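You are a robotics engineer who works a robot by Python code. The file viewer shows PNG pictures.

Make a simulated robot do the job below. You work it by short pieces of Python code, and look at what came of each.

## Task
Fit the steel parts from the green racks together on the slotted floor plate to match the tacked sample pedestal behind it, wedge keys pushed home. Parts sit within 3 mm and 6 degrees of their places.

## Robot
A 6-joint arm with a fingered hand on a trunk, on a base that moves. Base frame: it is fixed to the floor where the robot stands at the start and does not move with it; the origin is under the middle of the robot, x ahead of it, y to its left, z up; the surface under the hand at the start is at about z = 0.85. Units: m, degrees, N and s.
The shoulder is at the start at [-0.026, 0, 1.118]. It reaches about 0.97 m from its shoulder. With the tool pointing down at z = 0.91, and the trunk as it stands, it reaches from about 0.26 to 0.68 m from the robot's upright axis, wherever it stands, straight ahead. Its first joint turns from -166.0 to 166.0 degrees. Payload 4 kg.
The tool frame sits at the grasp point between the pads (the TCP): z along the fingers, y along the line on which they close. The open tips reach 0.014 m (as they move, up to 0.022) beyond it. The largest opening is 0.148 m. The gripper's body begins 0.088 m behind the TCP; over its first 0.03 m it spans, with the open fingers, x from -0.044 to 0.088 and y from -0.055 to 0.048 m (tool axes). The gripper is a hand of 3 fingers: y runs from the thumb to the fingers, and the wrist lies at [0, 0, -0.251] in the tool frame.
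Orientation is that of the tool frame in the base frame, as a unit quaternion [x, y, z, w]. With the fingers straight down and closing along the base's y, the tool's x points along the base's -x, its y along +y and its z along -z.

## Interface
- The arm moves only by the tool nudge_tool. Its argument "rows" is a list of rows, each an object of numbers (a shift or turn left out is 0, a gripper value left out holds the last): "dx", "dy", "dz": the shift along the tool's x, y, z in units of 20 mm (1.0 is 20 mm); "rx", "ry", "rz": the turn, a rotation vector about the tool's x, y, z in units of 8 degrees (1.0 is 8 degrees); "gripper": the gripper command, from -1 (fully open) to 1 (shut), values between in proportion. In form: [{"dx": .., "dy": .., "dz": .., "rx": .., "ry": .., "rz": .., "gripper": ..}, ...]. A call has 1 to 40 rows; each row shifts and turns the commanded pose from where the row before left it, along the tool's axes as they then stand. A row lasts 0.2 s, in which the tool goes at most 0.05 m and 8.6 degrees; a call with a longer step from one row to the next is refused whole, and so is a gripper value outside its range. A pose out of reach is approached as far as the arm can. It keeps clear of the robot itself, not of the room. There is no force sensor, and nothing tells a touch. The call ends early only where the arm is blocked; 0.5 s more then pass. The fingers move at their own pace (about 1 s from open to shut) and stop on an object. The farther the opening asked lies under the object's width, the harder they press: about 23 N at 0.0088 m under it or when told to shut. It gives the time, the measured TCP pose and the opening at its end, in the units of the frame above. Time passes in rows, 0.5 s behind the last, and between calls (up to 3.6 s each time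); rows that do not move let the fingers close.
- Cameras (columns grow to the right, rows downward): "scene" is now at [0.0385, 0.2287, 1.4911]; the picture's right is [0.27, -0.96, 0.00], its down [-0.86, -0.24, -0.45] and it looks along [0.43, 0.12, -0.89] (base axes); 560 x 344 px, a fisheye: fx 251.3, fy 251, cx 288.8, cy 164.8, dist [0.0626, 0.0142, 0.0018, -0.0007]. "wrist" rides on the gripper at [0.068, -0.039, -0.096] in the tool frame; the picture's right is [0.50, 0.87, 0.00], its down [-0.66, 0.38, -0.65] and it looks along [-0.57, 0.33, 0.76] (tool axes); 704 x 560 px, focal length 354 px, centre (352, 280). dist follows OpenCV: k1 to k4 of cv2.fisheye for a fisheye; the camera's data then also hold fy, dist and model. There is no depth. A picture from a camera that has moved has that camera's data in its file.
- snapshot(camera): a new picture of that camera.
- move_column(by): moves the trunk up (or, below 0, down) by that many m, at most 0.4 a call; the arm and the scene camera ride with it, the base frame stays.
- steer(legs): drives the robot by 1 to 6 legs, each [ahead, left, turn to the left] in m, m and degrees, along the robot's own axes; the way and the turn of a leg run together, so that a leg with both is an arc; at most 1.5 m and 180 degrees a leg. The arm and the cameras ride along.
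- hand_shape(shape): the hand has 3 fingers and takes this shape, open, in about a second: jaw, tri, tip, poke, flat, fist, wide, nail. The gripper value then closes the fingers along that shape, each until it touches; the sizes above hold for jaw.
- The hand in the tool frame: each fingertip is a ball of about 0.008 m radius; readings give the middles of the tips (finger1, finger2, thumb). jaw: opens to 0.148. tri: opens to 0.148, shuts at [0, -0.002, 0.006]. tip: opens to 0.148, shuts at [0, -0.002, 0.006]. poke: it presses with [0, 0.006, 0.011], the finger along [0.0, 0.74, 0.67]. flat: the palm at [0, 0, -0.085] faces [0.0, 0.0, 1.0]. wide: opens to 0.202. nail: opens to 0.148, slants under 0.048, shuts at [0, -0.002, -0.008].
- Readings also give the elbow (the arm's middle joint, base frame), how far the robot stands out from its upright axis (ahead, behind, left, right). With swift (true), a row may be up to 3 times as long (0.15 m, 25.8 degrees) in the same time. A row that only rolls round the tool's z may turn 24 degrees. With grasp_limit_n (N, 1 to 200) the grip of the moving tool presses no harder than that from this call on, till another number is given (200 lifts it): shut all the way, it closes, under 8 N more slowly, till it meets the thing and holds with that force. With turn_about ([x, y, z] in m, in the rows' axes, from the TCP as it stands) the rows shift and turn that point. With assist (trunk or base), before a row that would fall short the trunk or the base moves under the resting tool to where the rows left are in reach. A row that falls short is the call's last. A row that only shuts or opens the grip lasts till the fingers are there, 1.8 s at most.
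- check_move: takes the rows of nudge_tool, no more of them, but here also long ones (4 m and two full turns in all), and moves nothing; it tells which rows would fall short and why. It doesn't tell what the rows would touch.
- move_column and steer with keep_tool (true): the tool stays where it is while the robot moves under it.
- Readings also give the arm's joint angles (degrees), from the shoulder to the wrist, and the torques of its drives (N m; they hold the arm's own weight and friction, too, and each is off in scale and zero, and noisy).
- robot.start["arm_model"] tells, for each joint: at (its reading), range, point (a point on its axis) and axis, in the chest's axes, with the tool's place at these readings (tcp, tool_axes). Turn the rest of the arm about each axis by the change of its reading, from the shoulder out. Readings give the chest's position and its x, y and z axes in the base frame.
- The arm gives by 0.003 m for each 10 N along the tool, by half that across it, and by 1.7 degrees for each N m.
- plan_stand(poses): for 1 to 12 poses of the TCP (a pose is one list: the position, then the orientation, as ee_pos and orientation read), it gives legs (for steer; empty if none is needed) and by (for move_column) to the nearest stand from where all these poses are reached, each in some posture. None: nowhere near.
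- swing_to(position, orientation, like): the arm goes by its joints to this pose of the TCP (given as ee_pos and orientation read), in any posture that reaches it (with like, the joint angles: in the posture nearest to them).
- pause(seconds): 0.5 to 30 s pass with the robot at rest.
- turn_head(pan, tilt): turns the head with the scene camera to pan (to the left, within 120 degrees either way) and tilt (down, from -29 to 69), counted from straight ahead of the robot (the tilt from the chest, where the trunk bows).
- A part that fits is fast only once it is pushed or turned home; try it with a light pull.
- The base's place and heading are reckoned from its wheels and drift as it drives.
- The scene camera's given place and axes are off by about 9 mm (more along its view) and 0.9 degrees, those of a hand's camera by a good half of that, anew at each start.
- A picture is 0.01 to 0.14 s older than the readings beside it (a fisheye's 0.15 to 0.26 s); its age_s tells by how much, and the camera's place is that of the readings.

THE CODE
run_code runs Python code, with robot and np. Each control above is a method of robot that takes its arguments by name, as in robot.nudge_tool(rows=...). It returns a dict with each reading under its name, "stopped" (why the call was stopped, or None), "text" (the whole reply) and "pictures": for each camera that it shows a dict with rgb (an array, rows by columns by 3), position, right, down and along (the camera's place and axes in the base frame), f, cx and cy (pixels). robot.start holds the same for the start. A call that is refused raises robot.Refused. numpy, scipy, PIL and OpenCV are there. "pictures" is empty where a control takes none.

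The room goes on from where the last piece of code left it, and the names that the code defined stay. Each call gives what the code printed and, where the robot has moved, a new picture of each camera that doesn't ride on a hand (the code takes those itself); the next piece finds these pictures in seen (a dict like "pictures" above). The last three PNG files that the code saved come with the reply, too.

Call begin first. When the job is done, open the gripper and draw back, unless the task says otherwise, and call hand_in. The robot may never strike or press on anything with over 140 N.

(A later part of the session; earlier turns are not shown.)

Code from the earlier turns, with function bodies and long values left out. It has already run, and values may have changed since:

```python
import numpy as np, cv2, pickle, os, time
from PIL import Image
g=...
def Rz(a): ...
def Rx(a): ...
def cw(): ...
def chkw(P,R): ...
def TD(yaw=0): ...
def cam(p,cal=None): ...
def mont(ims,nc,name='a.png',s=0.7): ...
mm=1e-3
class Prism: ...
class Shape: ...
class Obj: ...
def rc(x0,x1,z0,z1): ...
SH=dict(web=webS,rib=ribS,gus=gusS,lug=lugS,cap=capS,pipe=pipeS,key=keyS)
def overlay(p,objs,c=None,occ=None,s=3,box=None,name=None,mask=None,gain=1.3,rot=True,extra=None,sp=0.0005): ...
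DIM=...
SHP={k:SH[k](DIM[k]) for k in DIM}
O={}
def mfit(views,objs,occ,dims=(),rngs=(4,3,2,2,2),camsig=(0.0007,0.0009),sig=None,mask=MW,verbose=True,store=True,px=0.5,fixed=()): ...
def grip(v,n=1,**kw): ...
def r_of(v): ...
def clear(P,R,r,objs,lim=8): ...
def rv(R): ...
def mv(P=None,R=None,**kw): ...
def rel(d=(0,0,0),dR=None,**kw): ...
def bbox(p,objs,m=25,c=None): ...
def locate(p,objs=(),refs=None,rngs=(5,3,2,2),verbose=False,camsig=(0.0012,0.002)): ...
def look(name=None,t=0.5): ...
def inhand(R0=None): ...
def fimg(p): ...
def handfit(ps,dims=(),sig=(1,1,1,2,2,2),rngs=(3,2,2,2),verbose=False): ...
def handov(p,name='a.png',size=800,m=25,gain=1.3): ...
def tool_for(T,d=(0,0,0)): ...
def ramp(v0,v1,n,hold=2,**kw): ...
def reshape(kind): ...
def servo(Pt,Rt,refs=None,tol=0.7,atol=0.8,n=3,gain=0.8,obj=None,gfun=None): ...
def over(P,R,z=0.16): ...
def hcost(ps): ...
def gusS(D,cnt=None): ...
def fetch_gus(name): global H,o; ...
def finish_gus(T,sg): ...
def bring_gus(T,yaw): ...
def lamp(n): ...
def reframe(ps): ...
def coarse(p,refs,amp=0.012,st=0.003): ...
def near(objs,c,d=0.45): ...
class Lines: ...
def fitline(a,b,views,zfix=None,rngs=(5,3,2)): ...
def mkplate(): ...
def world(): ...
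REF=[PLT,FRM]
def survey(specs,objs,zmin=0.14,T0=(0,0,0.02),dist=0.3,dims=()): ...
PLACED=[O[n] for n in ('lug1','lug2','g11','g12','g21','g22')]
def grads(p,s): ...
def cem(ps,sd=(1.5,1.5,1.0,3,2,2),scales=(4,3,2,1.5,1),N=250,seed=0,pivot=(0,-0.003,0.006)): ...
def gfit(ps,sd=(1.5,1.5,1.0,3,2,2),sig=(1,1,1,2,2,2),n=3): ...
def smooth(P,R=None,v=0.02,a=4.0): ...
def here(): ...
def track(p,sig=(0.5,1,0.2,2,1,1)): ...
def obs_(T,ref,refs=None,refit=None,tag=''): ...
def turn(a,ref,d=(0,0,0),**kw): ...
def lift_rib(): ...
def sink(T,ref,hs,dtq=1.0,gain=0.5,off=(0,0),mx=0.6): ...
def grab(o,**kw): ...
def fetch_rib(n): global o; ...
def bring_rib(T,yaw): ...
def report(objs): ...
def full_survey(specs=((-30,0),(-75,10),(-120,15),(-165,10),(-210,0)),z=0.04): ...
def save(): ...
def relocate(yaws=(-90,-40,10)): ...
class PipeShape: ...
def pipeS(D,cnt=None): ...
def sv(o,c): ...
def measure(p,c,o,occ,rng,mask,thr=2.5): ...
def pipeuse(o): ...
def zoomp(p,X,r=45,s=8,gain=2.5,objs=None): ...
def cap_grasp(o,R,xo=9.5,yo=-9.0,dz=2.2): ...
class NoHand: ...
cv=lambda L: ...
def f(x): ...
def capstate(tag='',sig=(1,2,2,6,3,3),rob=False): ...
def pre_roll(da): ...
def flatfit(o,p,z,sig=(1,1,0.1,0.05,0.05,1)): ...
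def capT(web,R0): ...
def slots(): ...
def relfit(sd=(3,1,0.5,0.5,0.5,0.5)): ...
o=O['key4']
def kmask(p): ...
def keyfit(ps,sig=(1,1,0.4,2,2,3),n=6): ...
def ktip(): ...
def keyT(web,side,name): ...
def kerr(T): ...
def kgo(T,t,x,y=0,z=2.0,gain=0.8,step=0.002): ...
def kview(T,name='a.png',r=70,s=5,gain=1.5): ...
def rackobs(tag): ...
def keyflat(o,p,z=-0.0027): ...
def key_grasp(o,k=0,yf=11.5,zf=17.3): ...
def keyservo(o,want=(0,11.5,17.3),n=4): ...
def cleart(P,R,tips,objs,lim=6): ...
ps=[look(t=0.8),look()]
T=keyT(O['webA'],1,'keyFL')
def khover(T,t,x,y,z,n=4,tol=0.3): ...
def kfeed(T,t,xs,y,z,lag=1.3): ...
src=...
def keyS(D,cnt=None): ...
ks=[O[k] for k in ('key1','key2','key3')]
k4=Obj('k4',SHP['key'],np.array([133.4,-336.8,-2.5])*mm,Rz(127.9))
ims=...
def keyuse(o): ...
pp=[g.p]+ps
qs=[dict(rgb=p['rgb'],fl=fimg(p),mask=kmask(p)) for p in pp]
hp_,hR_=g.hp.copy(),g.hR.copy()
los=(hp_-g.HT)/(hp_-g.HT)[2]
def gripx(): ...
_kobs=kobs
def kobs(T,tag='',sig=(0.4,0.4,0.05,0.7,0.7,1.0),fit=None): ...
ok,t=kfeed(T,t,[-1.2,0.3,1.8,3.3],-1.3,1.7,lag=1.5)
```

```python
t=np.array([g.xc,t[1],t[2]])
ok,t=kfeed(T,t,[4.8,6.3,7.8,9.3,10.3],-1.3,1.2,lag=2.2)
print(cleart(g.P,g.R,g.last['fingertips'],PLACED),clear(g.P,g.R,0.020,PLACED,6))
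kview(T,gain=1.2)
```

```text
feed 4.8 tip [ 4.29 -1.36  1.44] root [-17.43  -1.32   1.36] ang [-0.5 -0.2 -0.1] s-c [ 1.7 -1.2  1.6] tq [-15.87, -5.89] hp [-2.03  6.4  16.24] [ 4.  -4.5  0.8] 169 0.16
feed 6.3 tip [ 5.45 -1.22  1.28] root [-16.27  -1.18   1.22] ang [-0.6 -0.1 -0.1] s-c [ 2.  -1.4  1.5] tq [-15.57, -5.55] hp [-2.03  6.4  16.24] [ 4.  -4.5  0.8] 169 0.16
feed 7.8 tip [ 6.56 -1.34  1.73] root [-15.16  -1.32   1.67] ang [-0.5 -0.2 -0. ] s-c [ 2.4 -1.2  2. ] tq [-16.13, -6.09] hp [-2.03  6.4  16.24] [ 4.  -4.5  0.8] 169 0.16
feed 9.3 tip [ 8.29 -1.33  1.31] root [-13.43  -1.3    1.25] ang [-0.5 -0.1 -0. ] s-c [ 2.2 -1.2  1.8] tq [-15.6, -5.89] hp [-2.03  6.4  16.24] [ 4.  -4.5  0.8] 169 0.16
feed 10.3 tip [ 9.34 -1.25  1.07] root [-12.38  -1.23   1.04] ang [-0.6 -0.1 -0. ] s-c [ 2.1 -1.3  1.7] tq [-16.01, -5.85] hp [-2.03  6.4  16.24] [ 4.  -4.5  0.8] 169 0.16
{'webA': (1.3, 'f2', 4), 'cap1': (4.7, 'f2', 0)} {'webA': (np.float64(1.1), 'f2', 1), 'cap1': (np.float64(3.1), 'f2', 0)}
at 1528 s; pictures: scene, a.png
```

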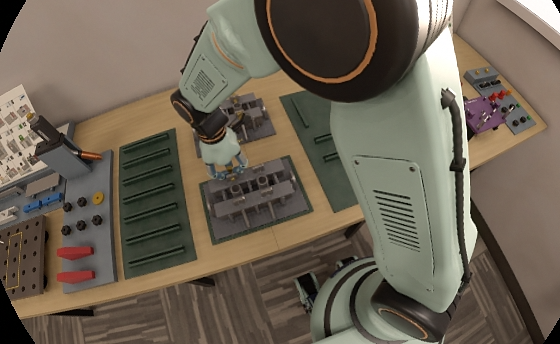

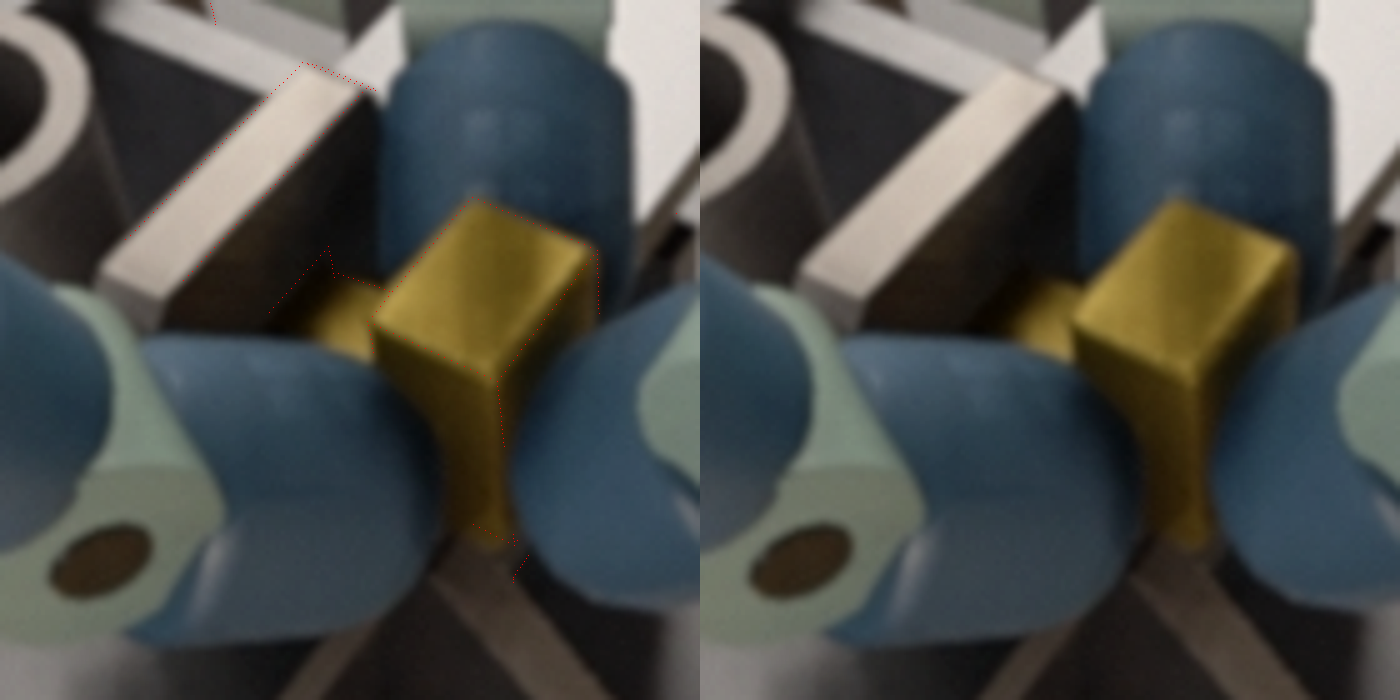

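```python
rel(T.R@np.array([0.8,0,-0.9])*mm,step=0.001); t,h,a=kobs(T,'last')
r=ramp(0.94,0.62,14); print(r['gripper_width'],r['fingertips']); g.held=None
def keyon(o,T,x0,p=None,tag=''):
    p=p or look(); locate(p,[],g.refs); m=p['mask']; p['mask']=kmask(p); p['keep']=True; p['sig']=(1e-6,1e-6); res=[]
    for dx in (0,-1.5,1.5,-3,3):
        o.p=T.p+T.R@np.array([x0+dx,0,0])*mm; o.R=T.R.copy(); o.sig=(2,0.4,0.15,0.3,0.3,2)
        mfit([p],[o],near(world(),cam(p)),rngs=(4,3,2,2),verbose=False); res.append((o.res[0]/(o.res[1]+0.3),o.p.copy(),o.R.copy(),o.res))
    res.sort(key=lambda r:-r[0]); o.p,o.R,o.res=res[0][1:]; del p['sig']; p['keep']=False
    d=(o.p-T.p)@T.R*1000; print(tag,o.name,'root',np.round(d,2),np.round(rv(T.R.T@o.R),1),o.res[0],round(o.res[1],2),'s-c',np.round((g.P-cw()[0])*1000,1),'tq',g.last['joint torques'][:4],g.last['fingertips'][2]); return d
d=keyon(o,T,-11); a=kview(T,None,gain=1.2)
print(clear(g.P,g.R,0.025,PLACED,6),clear(g.P,g.R,0.030,PLACED,6))
Image.fromarray(a).save('a.png')
```

```text
last tip [10.34 -1.28  0.92] root [-11.38  -1.25   0.83] ang [-0.5 -0.2 -0. ] s-c [ 2.  -1.3  2.3] tq [-15.65, -5.64] hp [-2.03  6.4  16.24] [ 4.  -4.5  0.8] 169 0.16
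0.0281 [[0.0193, 0.0116, 0.006], [-0.0194, 0.0097, 0.0059], [-0.0006, -0.0207, 0.0061]]
 key4 root [-10.52   0.29  -0.01] [ 0.   0.1 -1.3] 142 0.36 s-c [ 1.5 -1.5  2. ] tq [-1.22, -15.68, 1.14, -5.76] [-0.0006, -0.0207, 0.0061]
{'webA': (np.float64(0.6), 'f2', 0), 'cap1': (np.float64(2.4), 'f2', 0)} {'webA': (np.float64(3.6), 'f2', 0), 'cap1': (np.float64(2.3), 'f2', 0)}
at 1533 s; pictures: scene, a.png
```

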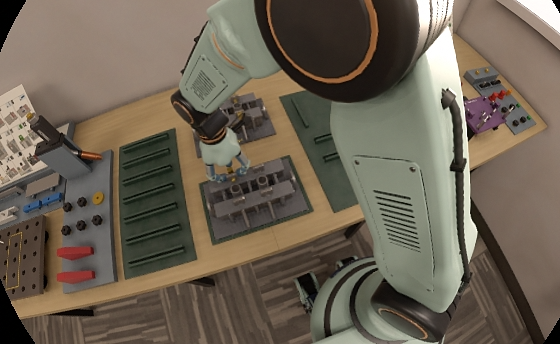

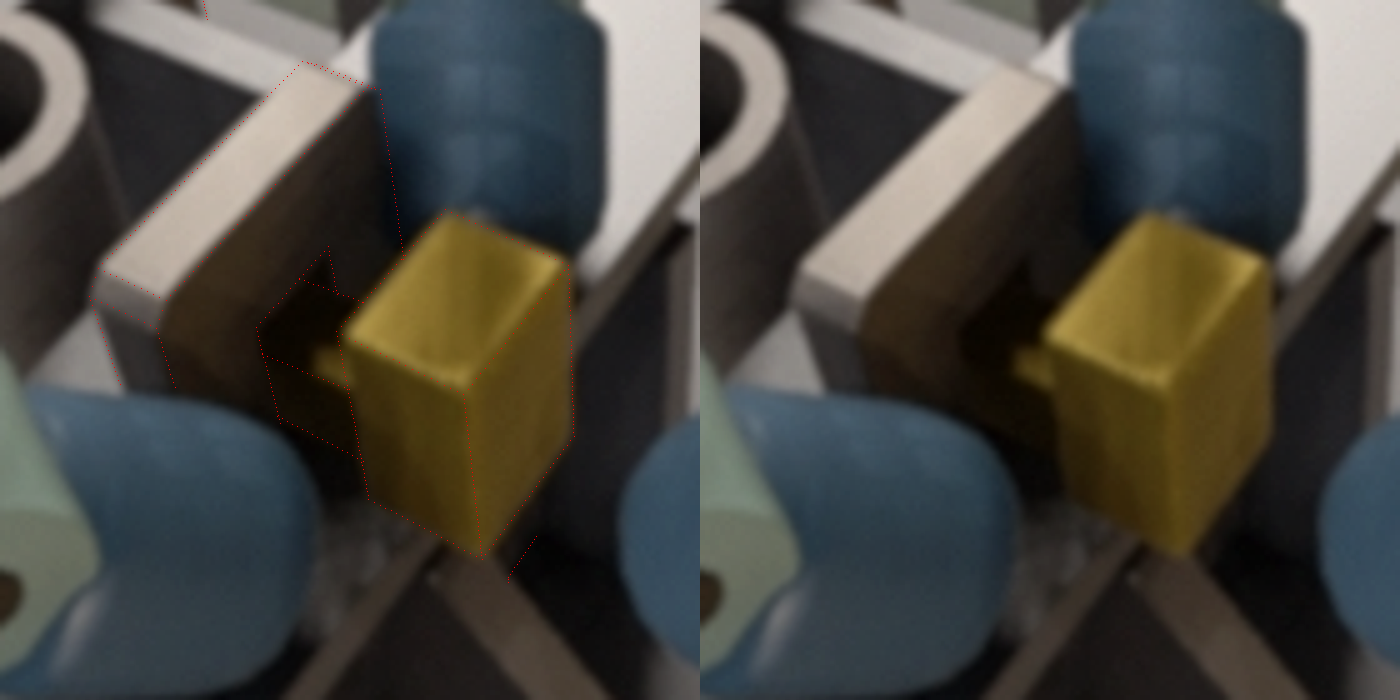

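```python
r=ramp(0.62,0.35,8); print(r['fingertips'])
d=keyon(o,T,d[0])
def thumbx(T): return ((g.P+g.R@np.array(g.last['fingertips'][2])-T.p)@T.R)*1000+[8,0,0]
print('thumb front',thumbx(T).round(1))
for adv in (10,20,31,34): print(adv,cleart(g.P+T.R@np.array([adv*mm,0,0]),g.R,g.last['fingertips'],PLACED,8))
gap=d[0]-10.7-thumbx(T)[0]; print('gap',gap)
rel(T.R@np.array([gap-1.0,-thumbx(T)[1]*0.8,0])*mm,step=0.003); d=keyon(o,T,d[0],tag='near'); print(thumbx(T).round(1))
for k in range(4):
    rel(T.R@np.array([2.5,0,0])*mm,step=0.001); d=keyon(o,T,max(d[0],thumbx(T)[0]+2.5+10.7),tag='push'); print(thumbx(T).round(1))
kview(T,gain=1.3)
```

```text
[[0.027, 0.016, 0.0057], [-0.0299, 0.0159, 0.0059], [0.0, -0.0319, 0.0057]]
 key4 root [-11.58   0.33  -0.01] [-0.   0.1 -0.6] 149 0.39 s-c [ 1.4 -1.3  2.4] tq [-0.86, -14.94, 1.13, -5.62] [0.0, -0.0319, 0.0057]
thumb front [-41.4   0.1  10.6]
10 {'webA': (6.0, 'f1', 0), 'cap1': (2.7, 'f2', 0)}
20 {'cap1': (2.5, 'f2', 0)}
31 {'pipe2': (7.1, 'f1', 0), 'cap1': (3.4, 'th', 0)}
34 {'webA': (7.6, 'th', 0), 'pipe2': (6.4, 'f1', 0), 'cap1': (2.8, 'th', 0)}
gap 19.122681802179898
near key4 root [-9.66  0.15  0.05] [ 0.3  0.2 -0.2] 144 0.32 s-c [ 1.8 -2.1  1.9] tq [-1.6, -13.85, 1.08, -5.38] [0.0, -0.0319, 0.0057]
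[-23.6   0.8  10. ]
push key4 root [-8.74 -0.08  0.02] [0.  0.1 2.7] 117 0.36 s-c [ 1.6 -1.9  2.4] tq [-1.67, -12.69, 1.24, -3.96] [0.0, -0.0319, 0.0057]
[-21.    0.6  10.6]
push key4 root [-7.8  -0.1   0.04] [0.1 0.2 2.2] 123 0.39 s-c [ 2.7 -1.7  1.7] tq [-1.08, -13.74, 1.15, -4.71] [0.0, -0.0319, 0.0057]
[-19.5   0.5   9.9]
push key4 root [-4.15  0.07 -0.02] [0.1 0.4 0.5] 143 0.37 s-c [ 1.4 -2.   1.9] tq [-1.43, -13.17, 1.0, -4.72] [0.0, -0.0319, 0.0057]
[-15.7   0.8  10. ]
push key4 root [-1.68  0.28 -0.01] [-0.1 -0.5 -2.6] 153 0.4 s-c [ 1.5 -3.1  0.9] tq [-1.18, -14.89, 1.25, -5.88] [0.0, -0.0319, 0.0057]
[-13.4   1.8   9. ]
at 1545 s; pictures: scene, a.png
```

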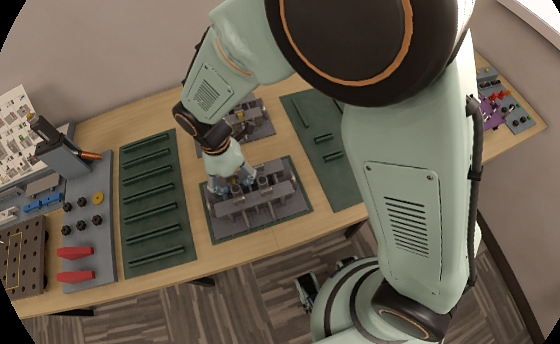

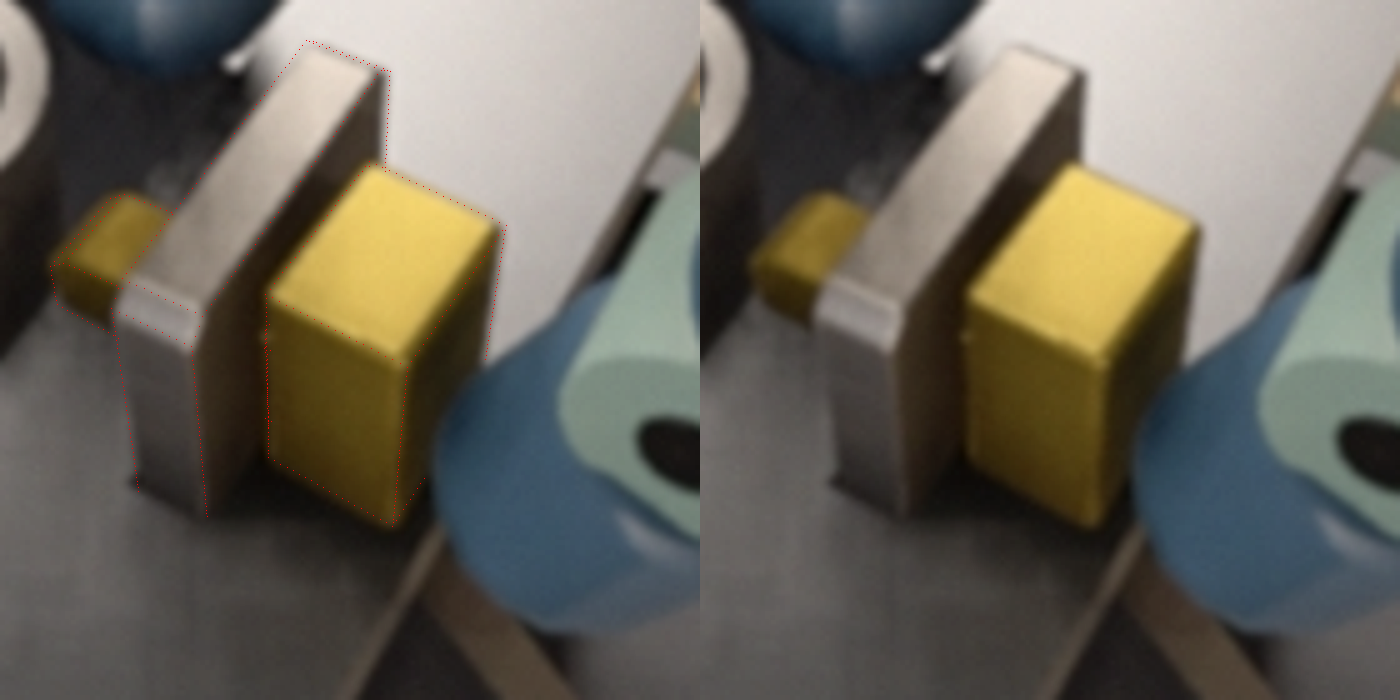

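```python
for k,st in enumerate((2.0,1.5,1.5,1.5)):
    rel(T.R@np.array([st,-0.3*thumbx(T)[1],0])*mm,step=0.001); d=keyon(o,T,0,tag='home'); print(thumbx(T).round(1))
a=kview(T,None,gain=1.3)
rel(T.R@np.array([-9,0,0])*mm,step=0.002); d=keyon(o,T,0,tag='free')
b=kview(T,None,gain=1.3); Image.fromarray(np.vstack([a,b])).save('a.png')
```

```text
home key4 root [-0.05  0.05  0.02] [ 0.  -0.5 -1.3] 148 0.43 s-c [ 1.2 -2.7  2. ] tq [-1.12, -14.42, 1.27, -5.8] [0.0, -0.0319, 0.0057]
[-11.1   0.9  10.1]
home key4 root [ 0.66 -0.    0.03] [-0.  -0.2  0.5] 120 0.35 s-c [ 1.8 -3.4  2. ] tq [-1.22, -14.46, 1.0, -5.7] [0.0, -0.0319, 0.0057]
[-10.1   1.4  10.1]
home key4 root [ 0.88 -0.03  0.01] [-0.1 -0.1  0.6] 113 0.3 s-c [ 2.1 -2.7  2. ] tq [-1.44, -14.41, 1.13, -5.55] [0.0, -0.0333, 0.0059]
[-10.4   0.3   9.9]
home key4 root [ 1.57  0.05 -0.02] [0.  0.1 0.5] 103 0.36 s-c [ 2.5 -3.1  2.2] tq [-1.43, -13.75, 1.2, -4.75] [0.0, -0.0333, 0.0059]
[-9.3  0.6 10.1]
free key4 root [0.09 0.12 0.01] [-0.  -0.6  0.4] 166 0.47 s-c [ 1.3 -3.2  0.9] tq [-1.2, -15.04, 1.27, -6.13] [0.0004, -0.0315, 0.0065]
at 1552 s; pictures: scene, a.png
```

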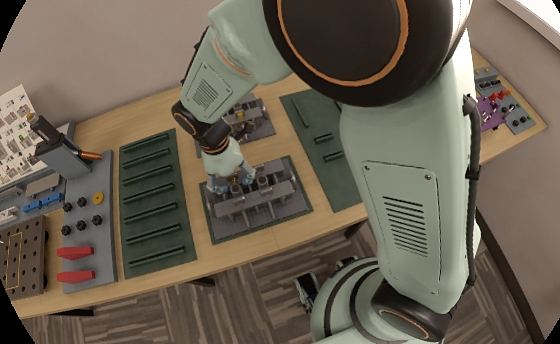

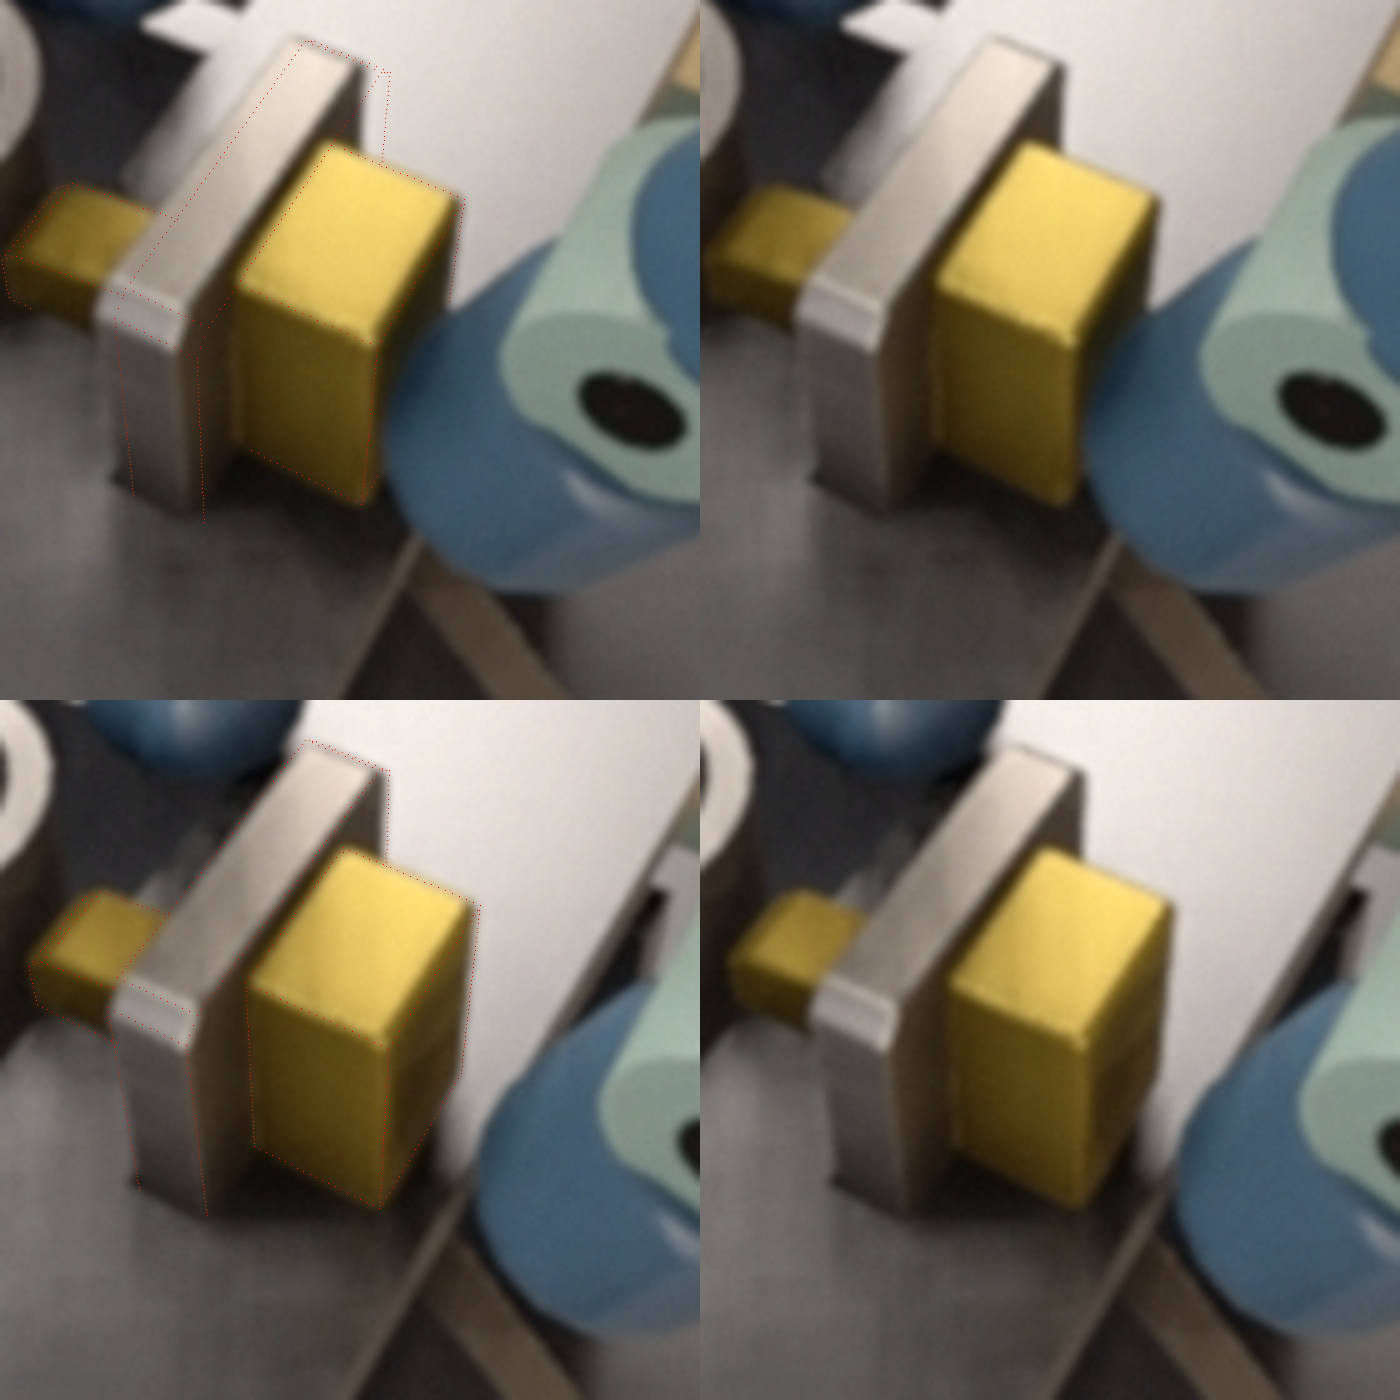

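```python
def key_leave(o):
    rel([0,0,0.012],step=0.003); rel([0,0,0.05],step=0.012); PLACED.append(o); g.refs=REF+PLACED; save()
def key_pick(o,k=0):
    o.use=np.ones(len(o.shape.X),bool); P,R,yaw=key_grasp(o,k)
    print('clear',clear(P,R,r_of(0.58),world(),6))
    over(P,R,0.13); grip(0.58); t=chkw(P-g.bias,R); assert t.startswith('every'),t
    mv(P+[0,0,0.026],step=0.02); servo(P+[0,0,0.026],R,n=1)
    rel([0,0,-0.025],step=0.008); p=keyservo(o)
    for v0,v1,n in ((0.58,0.78,9),(0.78,0.86,3),(0.86,0.94,3)): r=ramp(v0,v1,n)
    print(r['gripper_width'],r['fingertips'])
    rel([0,0,0.008],step=0.002); g.hp=g.hpre+np.array([-0.3,-4.7,-2.0])*mm; g.hR=Rx(2.5)@g.hR0
    p=look(); p['mask']=kmask(p); gfit([p],n=3,sd=(1,1.5,0.7,3,3,3),sig=(1,1,0.4,2,2,3)); tp=np.array(g.last['fingertips'])
    print('grip',gripx().round(2),'finger mid',(tp[:2].mean(0)*1000).round(1),'tip',ktip()); return p
key_leave(o)
mv([0.03,-0.2,0.15],TD(50),astep=8)
o=O['key2']; p=key_pick(o); handov(p,'a.png',size=650,m=30)
```

```text
clear {'key2': (np.float64(5.6), 'f1', 0)}
 servo 0 [-1.4  1.1 -0.3] [-0.15  0.43  0.03] cam shift [ 0.9 -0.1 -1.8]
 servo 1 [-0.9 -0.2 -0.3] [-0.1   0.39 -0.01] cam shift [ 0.4 -0.4 -1.5]
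key2 [  14.  -360.1   -2.7] [  0.   -0.  130.2] (165, 0.26064642520038334)
  rel [ 2.01 12.52 19.75] yaw 0.3
key2 [  14.  -360.    -2.7] [  0.   -0.  130.2] (178, 0.2831643755504062)
  rel [ 0.34 11.56 17.21] yaw 0.27
0.0147 [[0.0121, 0.0044, 0.0044], [-0.0123, 0.0052, 0.0041], [-0.0003, -0.0077, 0.0029]]
84.7 in hand [-0.52  8.41 15.4 ] [ 5.27 -0.22 -0.18] n114 r0.26 sd [0.27 0.21 0.32]
84.6 in hand [-0.55  8.46 15.46] [ 5.25 -0.18 -0.18] n113 r0.25 sd [0.27 0.21 0.32]
84.5 in hand [-0.59  8.49 15.51] [ 5.24 -0.19 -0.21] n113 r0.25 sd [0.27 0.21 0.32]
grip [-0.56  7.5   2.77] finger mid [-0.1  4.8  4.2] tip [-0.57 30.29 14.29]
at 1572 s; pictures: scene, a.png
```

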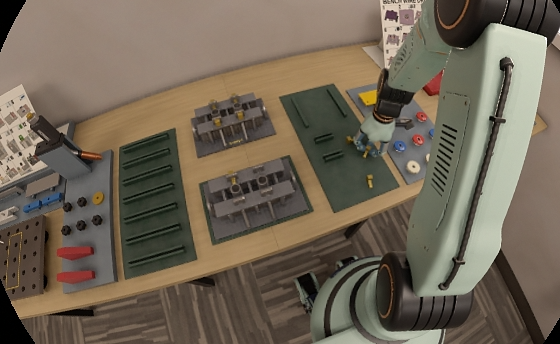

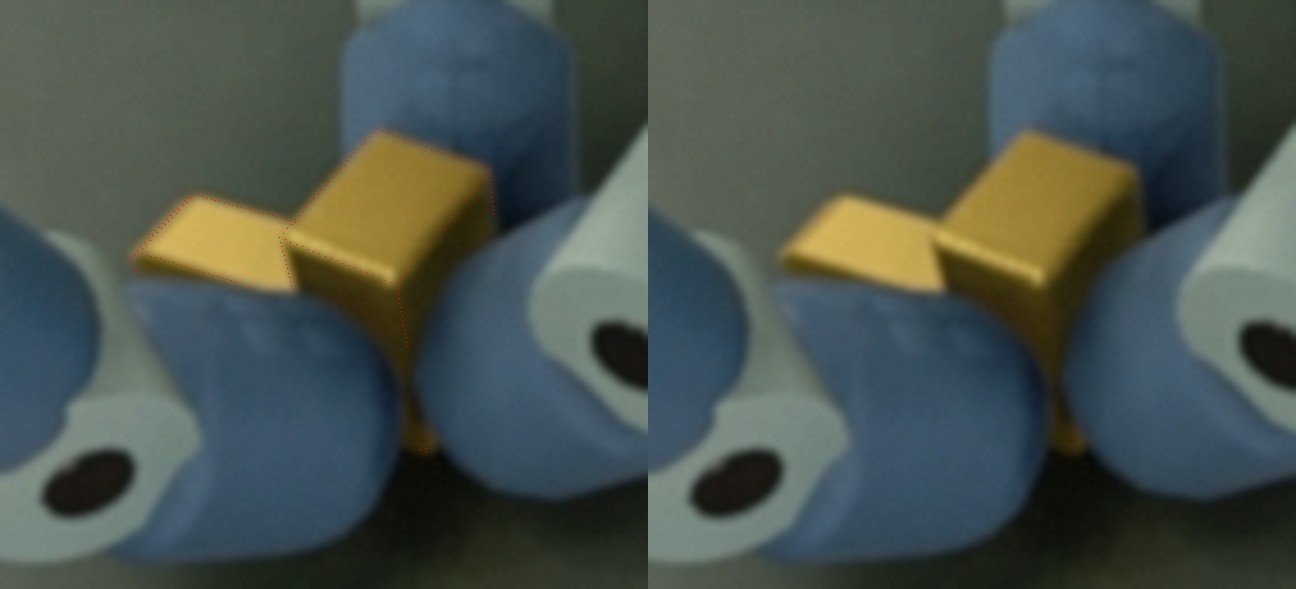

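```python
def key_bring(T,via=None):
    P=here(); smooth([P[0],P[1],0.135],v=0.02)
    if via: 
        for P_,y_ in via: smooth(P_,TD(y_),v=0.025,a=6)
    Pt,Rt=tool_for(T,T.R@np.array([-21.7-7,0,45])); smooth(Pt,Rt,v=0.025,a=5); print(g.last['joint angles'])
    for ins in (10,12,14):
        Pt,Rt=tool_for(T,T.R@np.array([ins-21.7,0,0.8])); print(ins,cleart(Pt,Rt,g.last['fingertips'],PLACED),clear(Pt,Rt,0.021,PLACED,6))
    g.kfit=True
    t,h,a=kobs(T,'high'); kgo(T,t,-5,z=12,gain=1,step=0.006); t,h,a=kobs(T,'mid')
    kgo(T,t,-3,z=1.8,gain=1,step=0.003); t,h,a=kobs(T,'low'); print('grip',gripx().round(2),'tip',ktip(),g.last['fingertips']); return t
T=keyT(O['webA'],-1,'keyFR'); t=key_bring(T)
kview(T,gain=1.3)
```

```text
[-20.3, 18.1, 0.0, 106.9, -1.7, 51.9, -159.8]
10 {'webA': (3.7, 'f2', 5), 'cap1': (3.7, 'f1', 0)} {'webA': (np.float64(3.0), 'f2', 1), 'cap1': (np.float64(2.4), 'f1', 0)}
12 {'webA': (2.1, 'f2', 5), 'cap1': (3.5, 'f1', 0)} {'webA': (np.float64(1.3), 'f2', 0), 'cap1': (np.float64(2.4), 'f1', 0)}
14 {'webA': (0.4, 'f2', 4), 'cap1': (3.5, 'f1', 0)} {'webA': (np.float64(-0.5), 'f2', 0), 'cap1': (np.float64(2.4), 'f1', 0)}
high tip [-8.37  0.29 47.  ] root [-30.07   0.22  46.86] ang [-0.  -0.4  0.2] s-c [ 2.5 -2.9  1.1] tq [-15.47, -6.66] hp [-0.51  8.76 15.42] [ 4.5 -0.3 -0.6] 105 0.33
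mid tip [-5.03 -0.7  12.18] root [-26.73  -0.76  12.25] ang [0.5 0.2 0.2] s-c [ 2.5 -2.1  1.5] tq [-16.0, -6.33] hp [-0.39  8.72 15.41] [ 5.1  0.1 -0.5] 121 0.45
low tip [-3.5   1.07  1.19] root [-25.21   1.26   1.27] ang [ 0.6  0.2 -0.5] s-c [ 3.  -3.4  0.9] tq [-15.96, -6.09] hp [-0.4   8.7  15.41] [5.1 0.1 0.2] 121 0.46
grip [-0.51  7.75  2.79] tip [-0.6  30.58 14.24] [[0.0121, 0.0044, 0.0044], [-0.0123, 0.0052, 0.0041], [0.0001, -0.008, 0.0024]]
at 1583 s; pictures: scene, a.png
```

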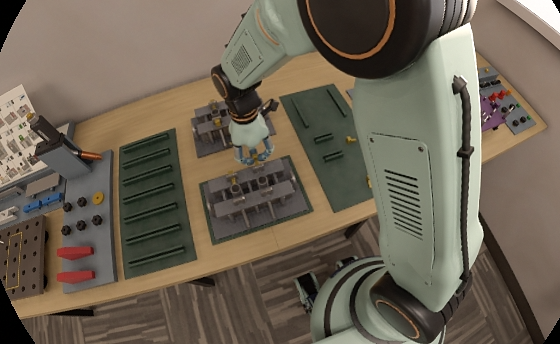

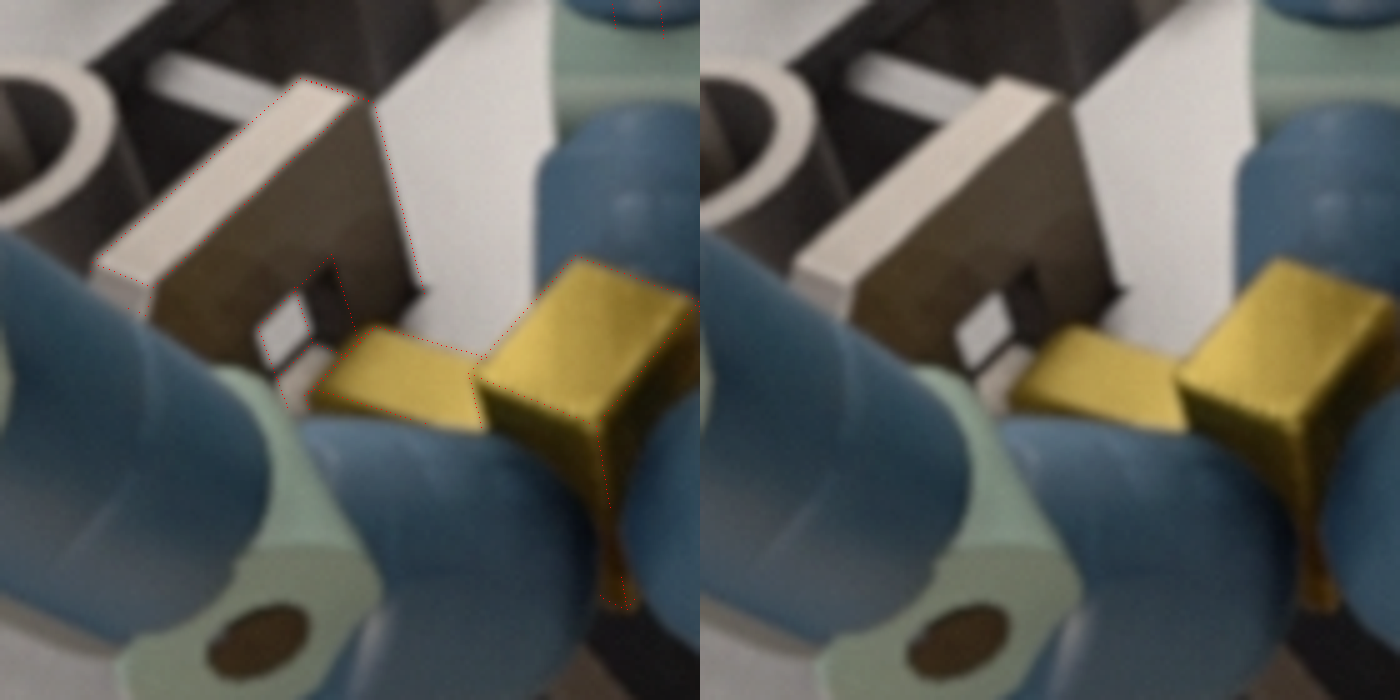

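```python
g.kfit=False
t=khover(T,t,-2.2,-0.1,1.5,n=5)
ok,t=kfeed(T,t,[-0.8,0.6,2.0,3.5],-0.1,1.5,lag=1.5)
if ok:
    t=np.array([g.xc,t[1],t[2]]); ok,t=kfeed(T,t,[5.5,7.5,9.5,11.5,13.0],-0.1,0.9,lag=2.2)
print(cleart(g.P,g.R,g.last['fingertips'],PLACED),clear(g.P,g.R,0.021,PLACED,6))
kview(T,gain=1.3)
```

```text
hover tip [-2.01 -0.52  1.09] root [-23.72  -0.32   1.16] ang [ 0.5  0.2 -0.5] s-c [ 2.8 -2.7  0.8] tq [-15.71, -6.11] hp [-0.4   8.7  15.41] [5.1 0.1 0.2] 121 0.46
hover tip [-2.01 -0.52  1.08] root [-23.72  -0.32   1.15] ang [ 0.5  0.2 -0.5] s-c [ 2.8 -2.4  0.8] tq [-15.87, -6.24] hp [-0.4   8.7  15.41] [5.1 0.1 0.2] 121 0.46
hover tip [-1.59  0.36  1.94] root [-23.3    0.55   2.01] ang [ 0.6  0.2 -0.5] s-c [ 2.4 -3.   1.7] tq [-15.79, -6.15] hp [-0.4   8.7  15.41] [5.1 0.1 0.2] 121 0.46
hover tip [-1.6   0.34  1.92] root [-23.31   0.53   2.  ] ang [ 0.6  0.2 -0.5] s-c [ 2.4 -3.3  1.7] tq [-15.79, -6.07] hp [-0.4   8.7  15.41] [5.1 0.1 0.2] 121 0.46
hover tip [-0.71 -0.04  0.78] root [-22.41   0.14   0.86] ang [ 0.6  0.2 -0.5] s-c [ 1.5 -3.2  0.5] tq [-15.89, -6.17] hp [-0.4   8.7  15.41] [5.1 0.1 0.2] 121 0.46
feed -0.8 tip [-1.09 -0.93  1.7 ] root [-22.8   -0.74   1.77] ang [ 0.5  0.2 -0.5] s-c [ 1.8 -2.4  1.1] tq [-15.73, -6.17] hp [-0.4   8.7  15.41] [5.1 0.1 0.2] 121 0.46
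feed 0.6 tip [-1.1  -0.93  1.71] root [-22.81  -0.74   1.78] ang [ 0.5  0.2 -0.5] s-c [ 3.2 -2.1  1.2] tq [-15.75, -6.06] hp [-0.4   8.7  15.41] [5.1 0.1 0.2] 121 0.46
lags
{} {'cap1': (np.float64(5.4), 'f1', 0)}
at 1590 s; pictures: scene, a.png
```

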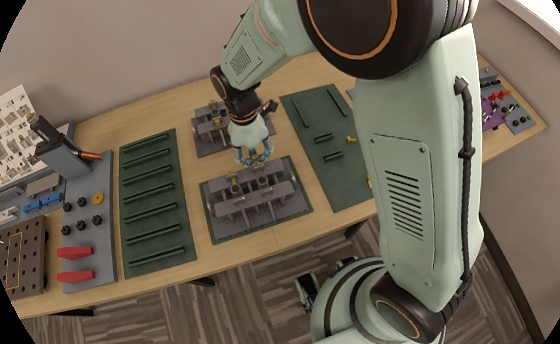

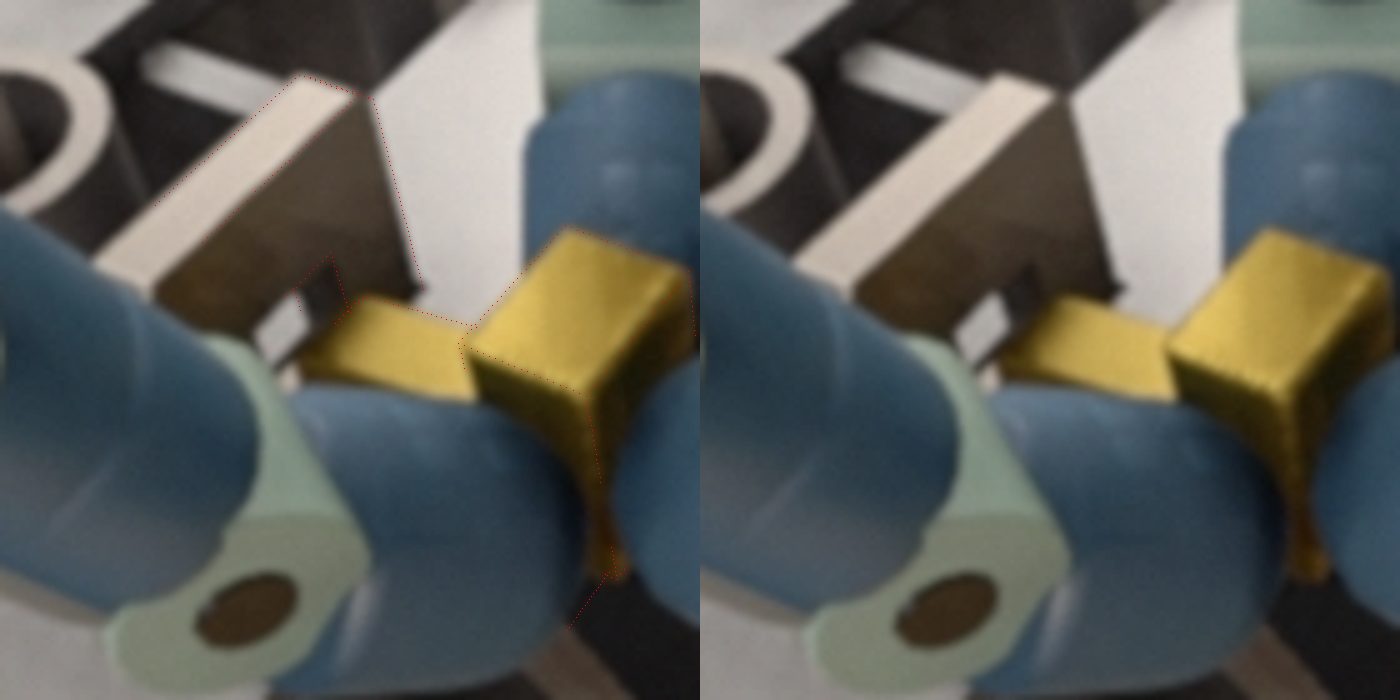

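```python
rel(T.R@np.array([0.3,0.5,0])*mm,step=0.001); t,h,a=kobs(T,'side')
for k in range(3):
    if t[0]>1.2: break
    rel(T.R@np.array([1.2,np.clip((-0.1-t[1])*0.5,-0.4,0.4),0])*mm,step=0.001); t,h,a=kobs(T,'in')
    if (g.P-cw()[0])[0]>0.0042: break
kview(T,gain=1.3)
```

```text
side tip [-0.73 -0.04  1.54] root [-22.44   0.15   1.61] ang [ 0.6  0.2 -0.5] s-c [ 3.1 -2.5  1.1] tq [-15.63, -6.28] hp [-0.4   8.7  15.41] [5.1 0.1 0.2] 121 0.46
in tip [ 0.69 -0.25  1.31] root [-21.02  -0.06   1.38] ang [ 0.6  0.2 -0.5] s-c [ 2.9 -2.3  0.8] tq [-15.92, -6.27] hp [-0.4   8.7  15.41] [5.1 0.1 0.2] 121 0.46
in tip [ 2.44 -0.19  1.17] root [-19.26   0.     1.24] ang [ 0.6  0.2 -0.5] s-c [ 2.4 -2.3  0.7] tq [-15.57, -6.06] hp [-0.4   8.7  15.41] [5.1 0.1 0.2] 121 0.46
at 1593 s; pictures: scene, a.png
```

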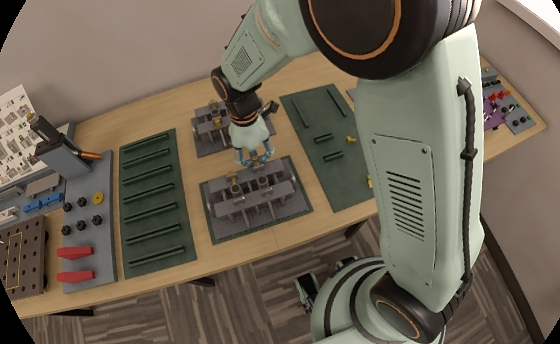

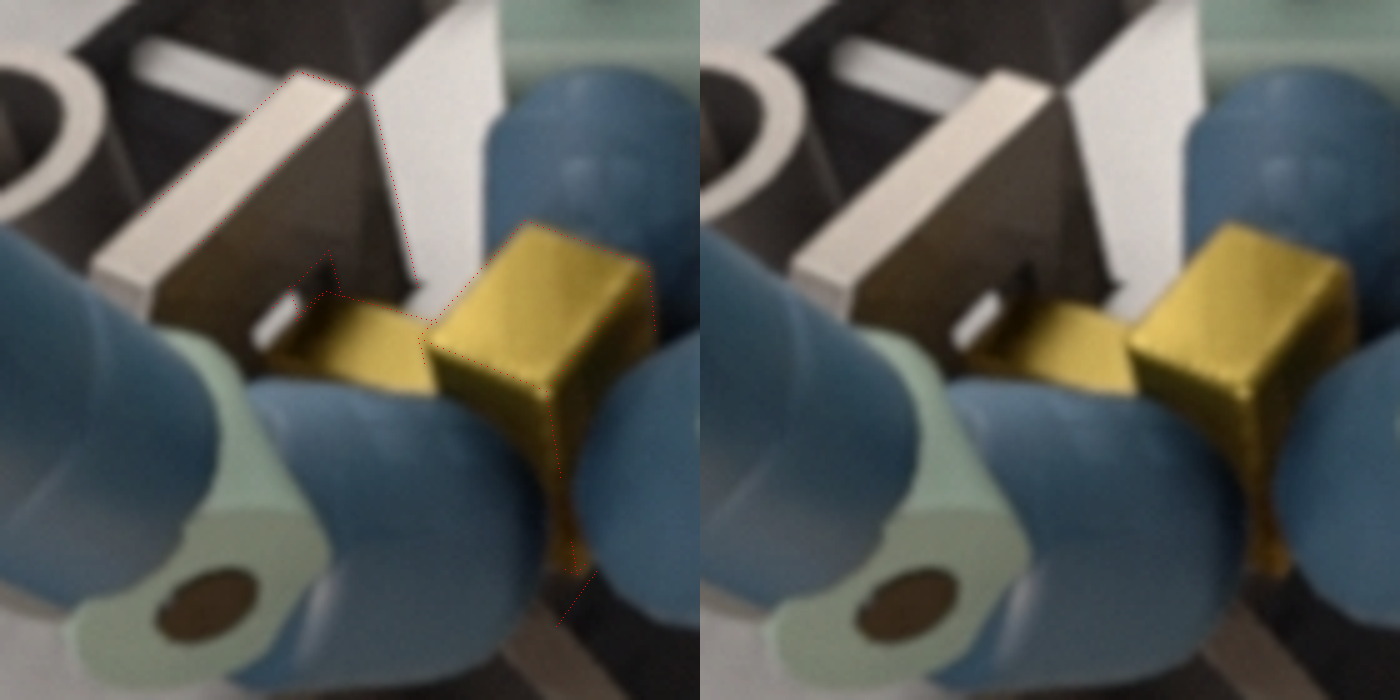

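```python
def key_release(o,T,x0):
    r=ramp(0.94,0.62,14); g.held=None; d=keyon(o,T,x0,tag='let go'); a=kview(T,None,gain=1.3)
    assert o.res[1]<0.55 and o.res[0]>80 and d[0]>-14,('check',d)
    print(clear(g.P,g.R,0.025,PLACED,6))
    r=ramp(0.62,0.35,8); d=keyon(o,T,d[0],tag='spread'); return d,a
def key_push(o,T,d,over=3.5):
    th=thumbx(T); tot=-10.7-th[0]+over; print('thumb',th.round(1))
    for adv in (10,20,tot):
        c=cleart(g.P+T.R@np.array([adv*mm,0,0]),g.R,g.last['fingertips'],PLACED,8); print(round(adv),c); assert all(v[0]>0.5 for v in c.values())
    gap=d[0]-10.7-th[0]
    rel(T.R@np.array([gap-2.0,-th[1]*0.8,0])*mm,step=0.003); d=keyon(o,T,d[0],tag='near'); x=thumbx(T)[0]+10.7
    while x<over-0.1:
        st=min(3.0 if x<-3 else 1.8,over-x); x+=st
        rel(T.R@np.array([st,np.clip(-0.3*thumbx(T)[1],-0.4,0.4),0])*mm,step=0.001); d=keyon(o,T,min(0,max(d[0],x+0.5)),tag='push %.1f'%x)
    rel(T.R@np.array([-9,0,0])*mm,step=0.002); d=keyon(o,T,0,tag='free'); return d
ok,t=kfeed(T,t,[4.5,6.5,8.5,10.5,12.0,13.2],-0.1,0.8,lag=2.2)
print(cleart(g.P,g.R,g.last['fingertips'],PLACED),clear(g.P,g.R,0.021,PLACED,6))
assert ok and t[0]>10
d,a=key_release(o,T,t[0]-21.7); Image.fromarray(a).save('b.png')
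d=key_push(o,T,d); kview(T,gain=1.3)
```

```text
feed 4.5 tip [ 3.39 -0.58  1.02] root [-18.32  -0.4    1.1 ] ang [ 0.6  0.2 -0.5] s-c [ 3.5 -1.8  0.7] tq [-15.51, -6.19] hp [-0.4   8.7  15.41] [5.1 0.1 0.2] 121 0.46
feed 6.5 tip [6.38 0.35 1.8 ] root [-15.33   0.56   1.86] ang [ 0.5  0.2 -0.5] s-c [ 2.5 -2.6  1.5] tq [-15.13, -5.6] hp [-0.4   8.7  15.41] [5.1 0.1 0.2] 121 0.46
feed 8.5 tip [ 8.5  -0.03  1.51] root [-13.21   0.16   1.58] ang [ 0.6  0.2 -0.5] s-c [ 2.4 -2.4  1.7] tq [-15.26, -6.26] hp [-0.4   8.7  15.41] [5.1 0.1 0.2] 121 0.46
feed 10.5 tip [10.58  0.18 -0.04] root [-11.12   0.38   0.02] ang [ 0.6  0.2 -0.5] s-c [ 2.3 -2.6  0.4] tq [-15.37, -5.77] hp [-0.4   8.7  15.41] [5.1 0.1 0.2] 121 0.46
feed 12.0 tip [12.2  -0.01  0.3 ] root [-9.51  0.17  0.36] ang [ 0.6  0.2 -0.5] s-c [ 2.2 -2.5  0.4] tq [-15.17, -6.11] hp [-0.4   8.7  15.41] [5.1 0.1 0.2] 121 0.46
feed 13.2 tip [13.19 -0.35  1.18] root [-8.52 -0.16  1.25] ang [ 0.6  0.2 -0.5] s-c [ 2.4 -2.2  1.1] tq [-15.35, -5.97] hp [-0.4   8.7  15.41] [5.1 0.1 0.2] 121 0.46
{'webA': (1.5, 'f1', 4), 'cap1': (5.0, 'f2', 0)} {'webA': (np.float64(0.6), 'f2', 0), 'cap1': (np.float64(2.8), 'f2', 0)}
let go key2 root [-7.68 -0.17  0.1 ] [ 0.1  0.3 -1.5] 134 0.38 s-c [ 2.4 -2.2  1.2] tq [-0.78, -14.97, 1.1, -6.0] [0.0004, -0.0218, 0.0066]
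{'webA': (np.float64(1.5), 'f2', 0), 'cap1': (np.float64(3.1), 'f2', 0)}
spread key2 root [-7.69 -0.09  0.08] [ 0.1  0.2 -1.2] 133 0.32 s-c [ 2.4 -2.2  1.2] tq [-0.83, -15.2, 1.19, -5.86] [0.0002, -0.0321, 0.0065]
thumb [-41.9   0.4   7. ]
10 {'webA': (6.1, 'f2', 0), 'cap1': (2.9, 'f2', 0)}
20 {'cap1': (2.8, 'f2', 0)}
35 {'webA': (7.8, 'th', 0), 'pipe1': (6.9, 'f1', 0), 'cap1': (-0.8, 'th', 0)}
Traceback (most recent call last):
  File "code166", line 20, in <module>
    d=key_push(o,T,d); kview(T,gain=1.3)
  File "code166", line 9, in key_push
    c=cleart(g.P+T.R@np.array([adv*mm,0,0]),g.R,g.last['fingertips'],PLACED,8); print(round(adv),c); assert all(v[0]>0.5 for v in c.values())
                                                                                                            ~~~^^^^^^^^^^^^^^^^^^^^^^^^^^^^^^
AssertionError
at 1608 s; pictures: scene, b.png
```

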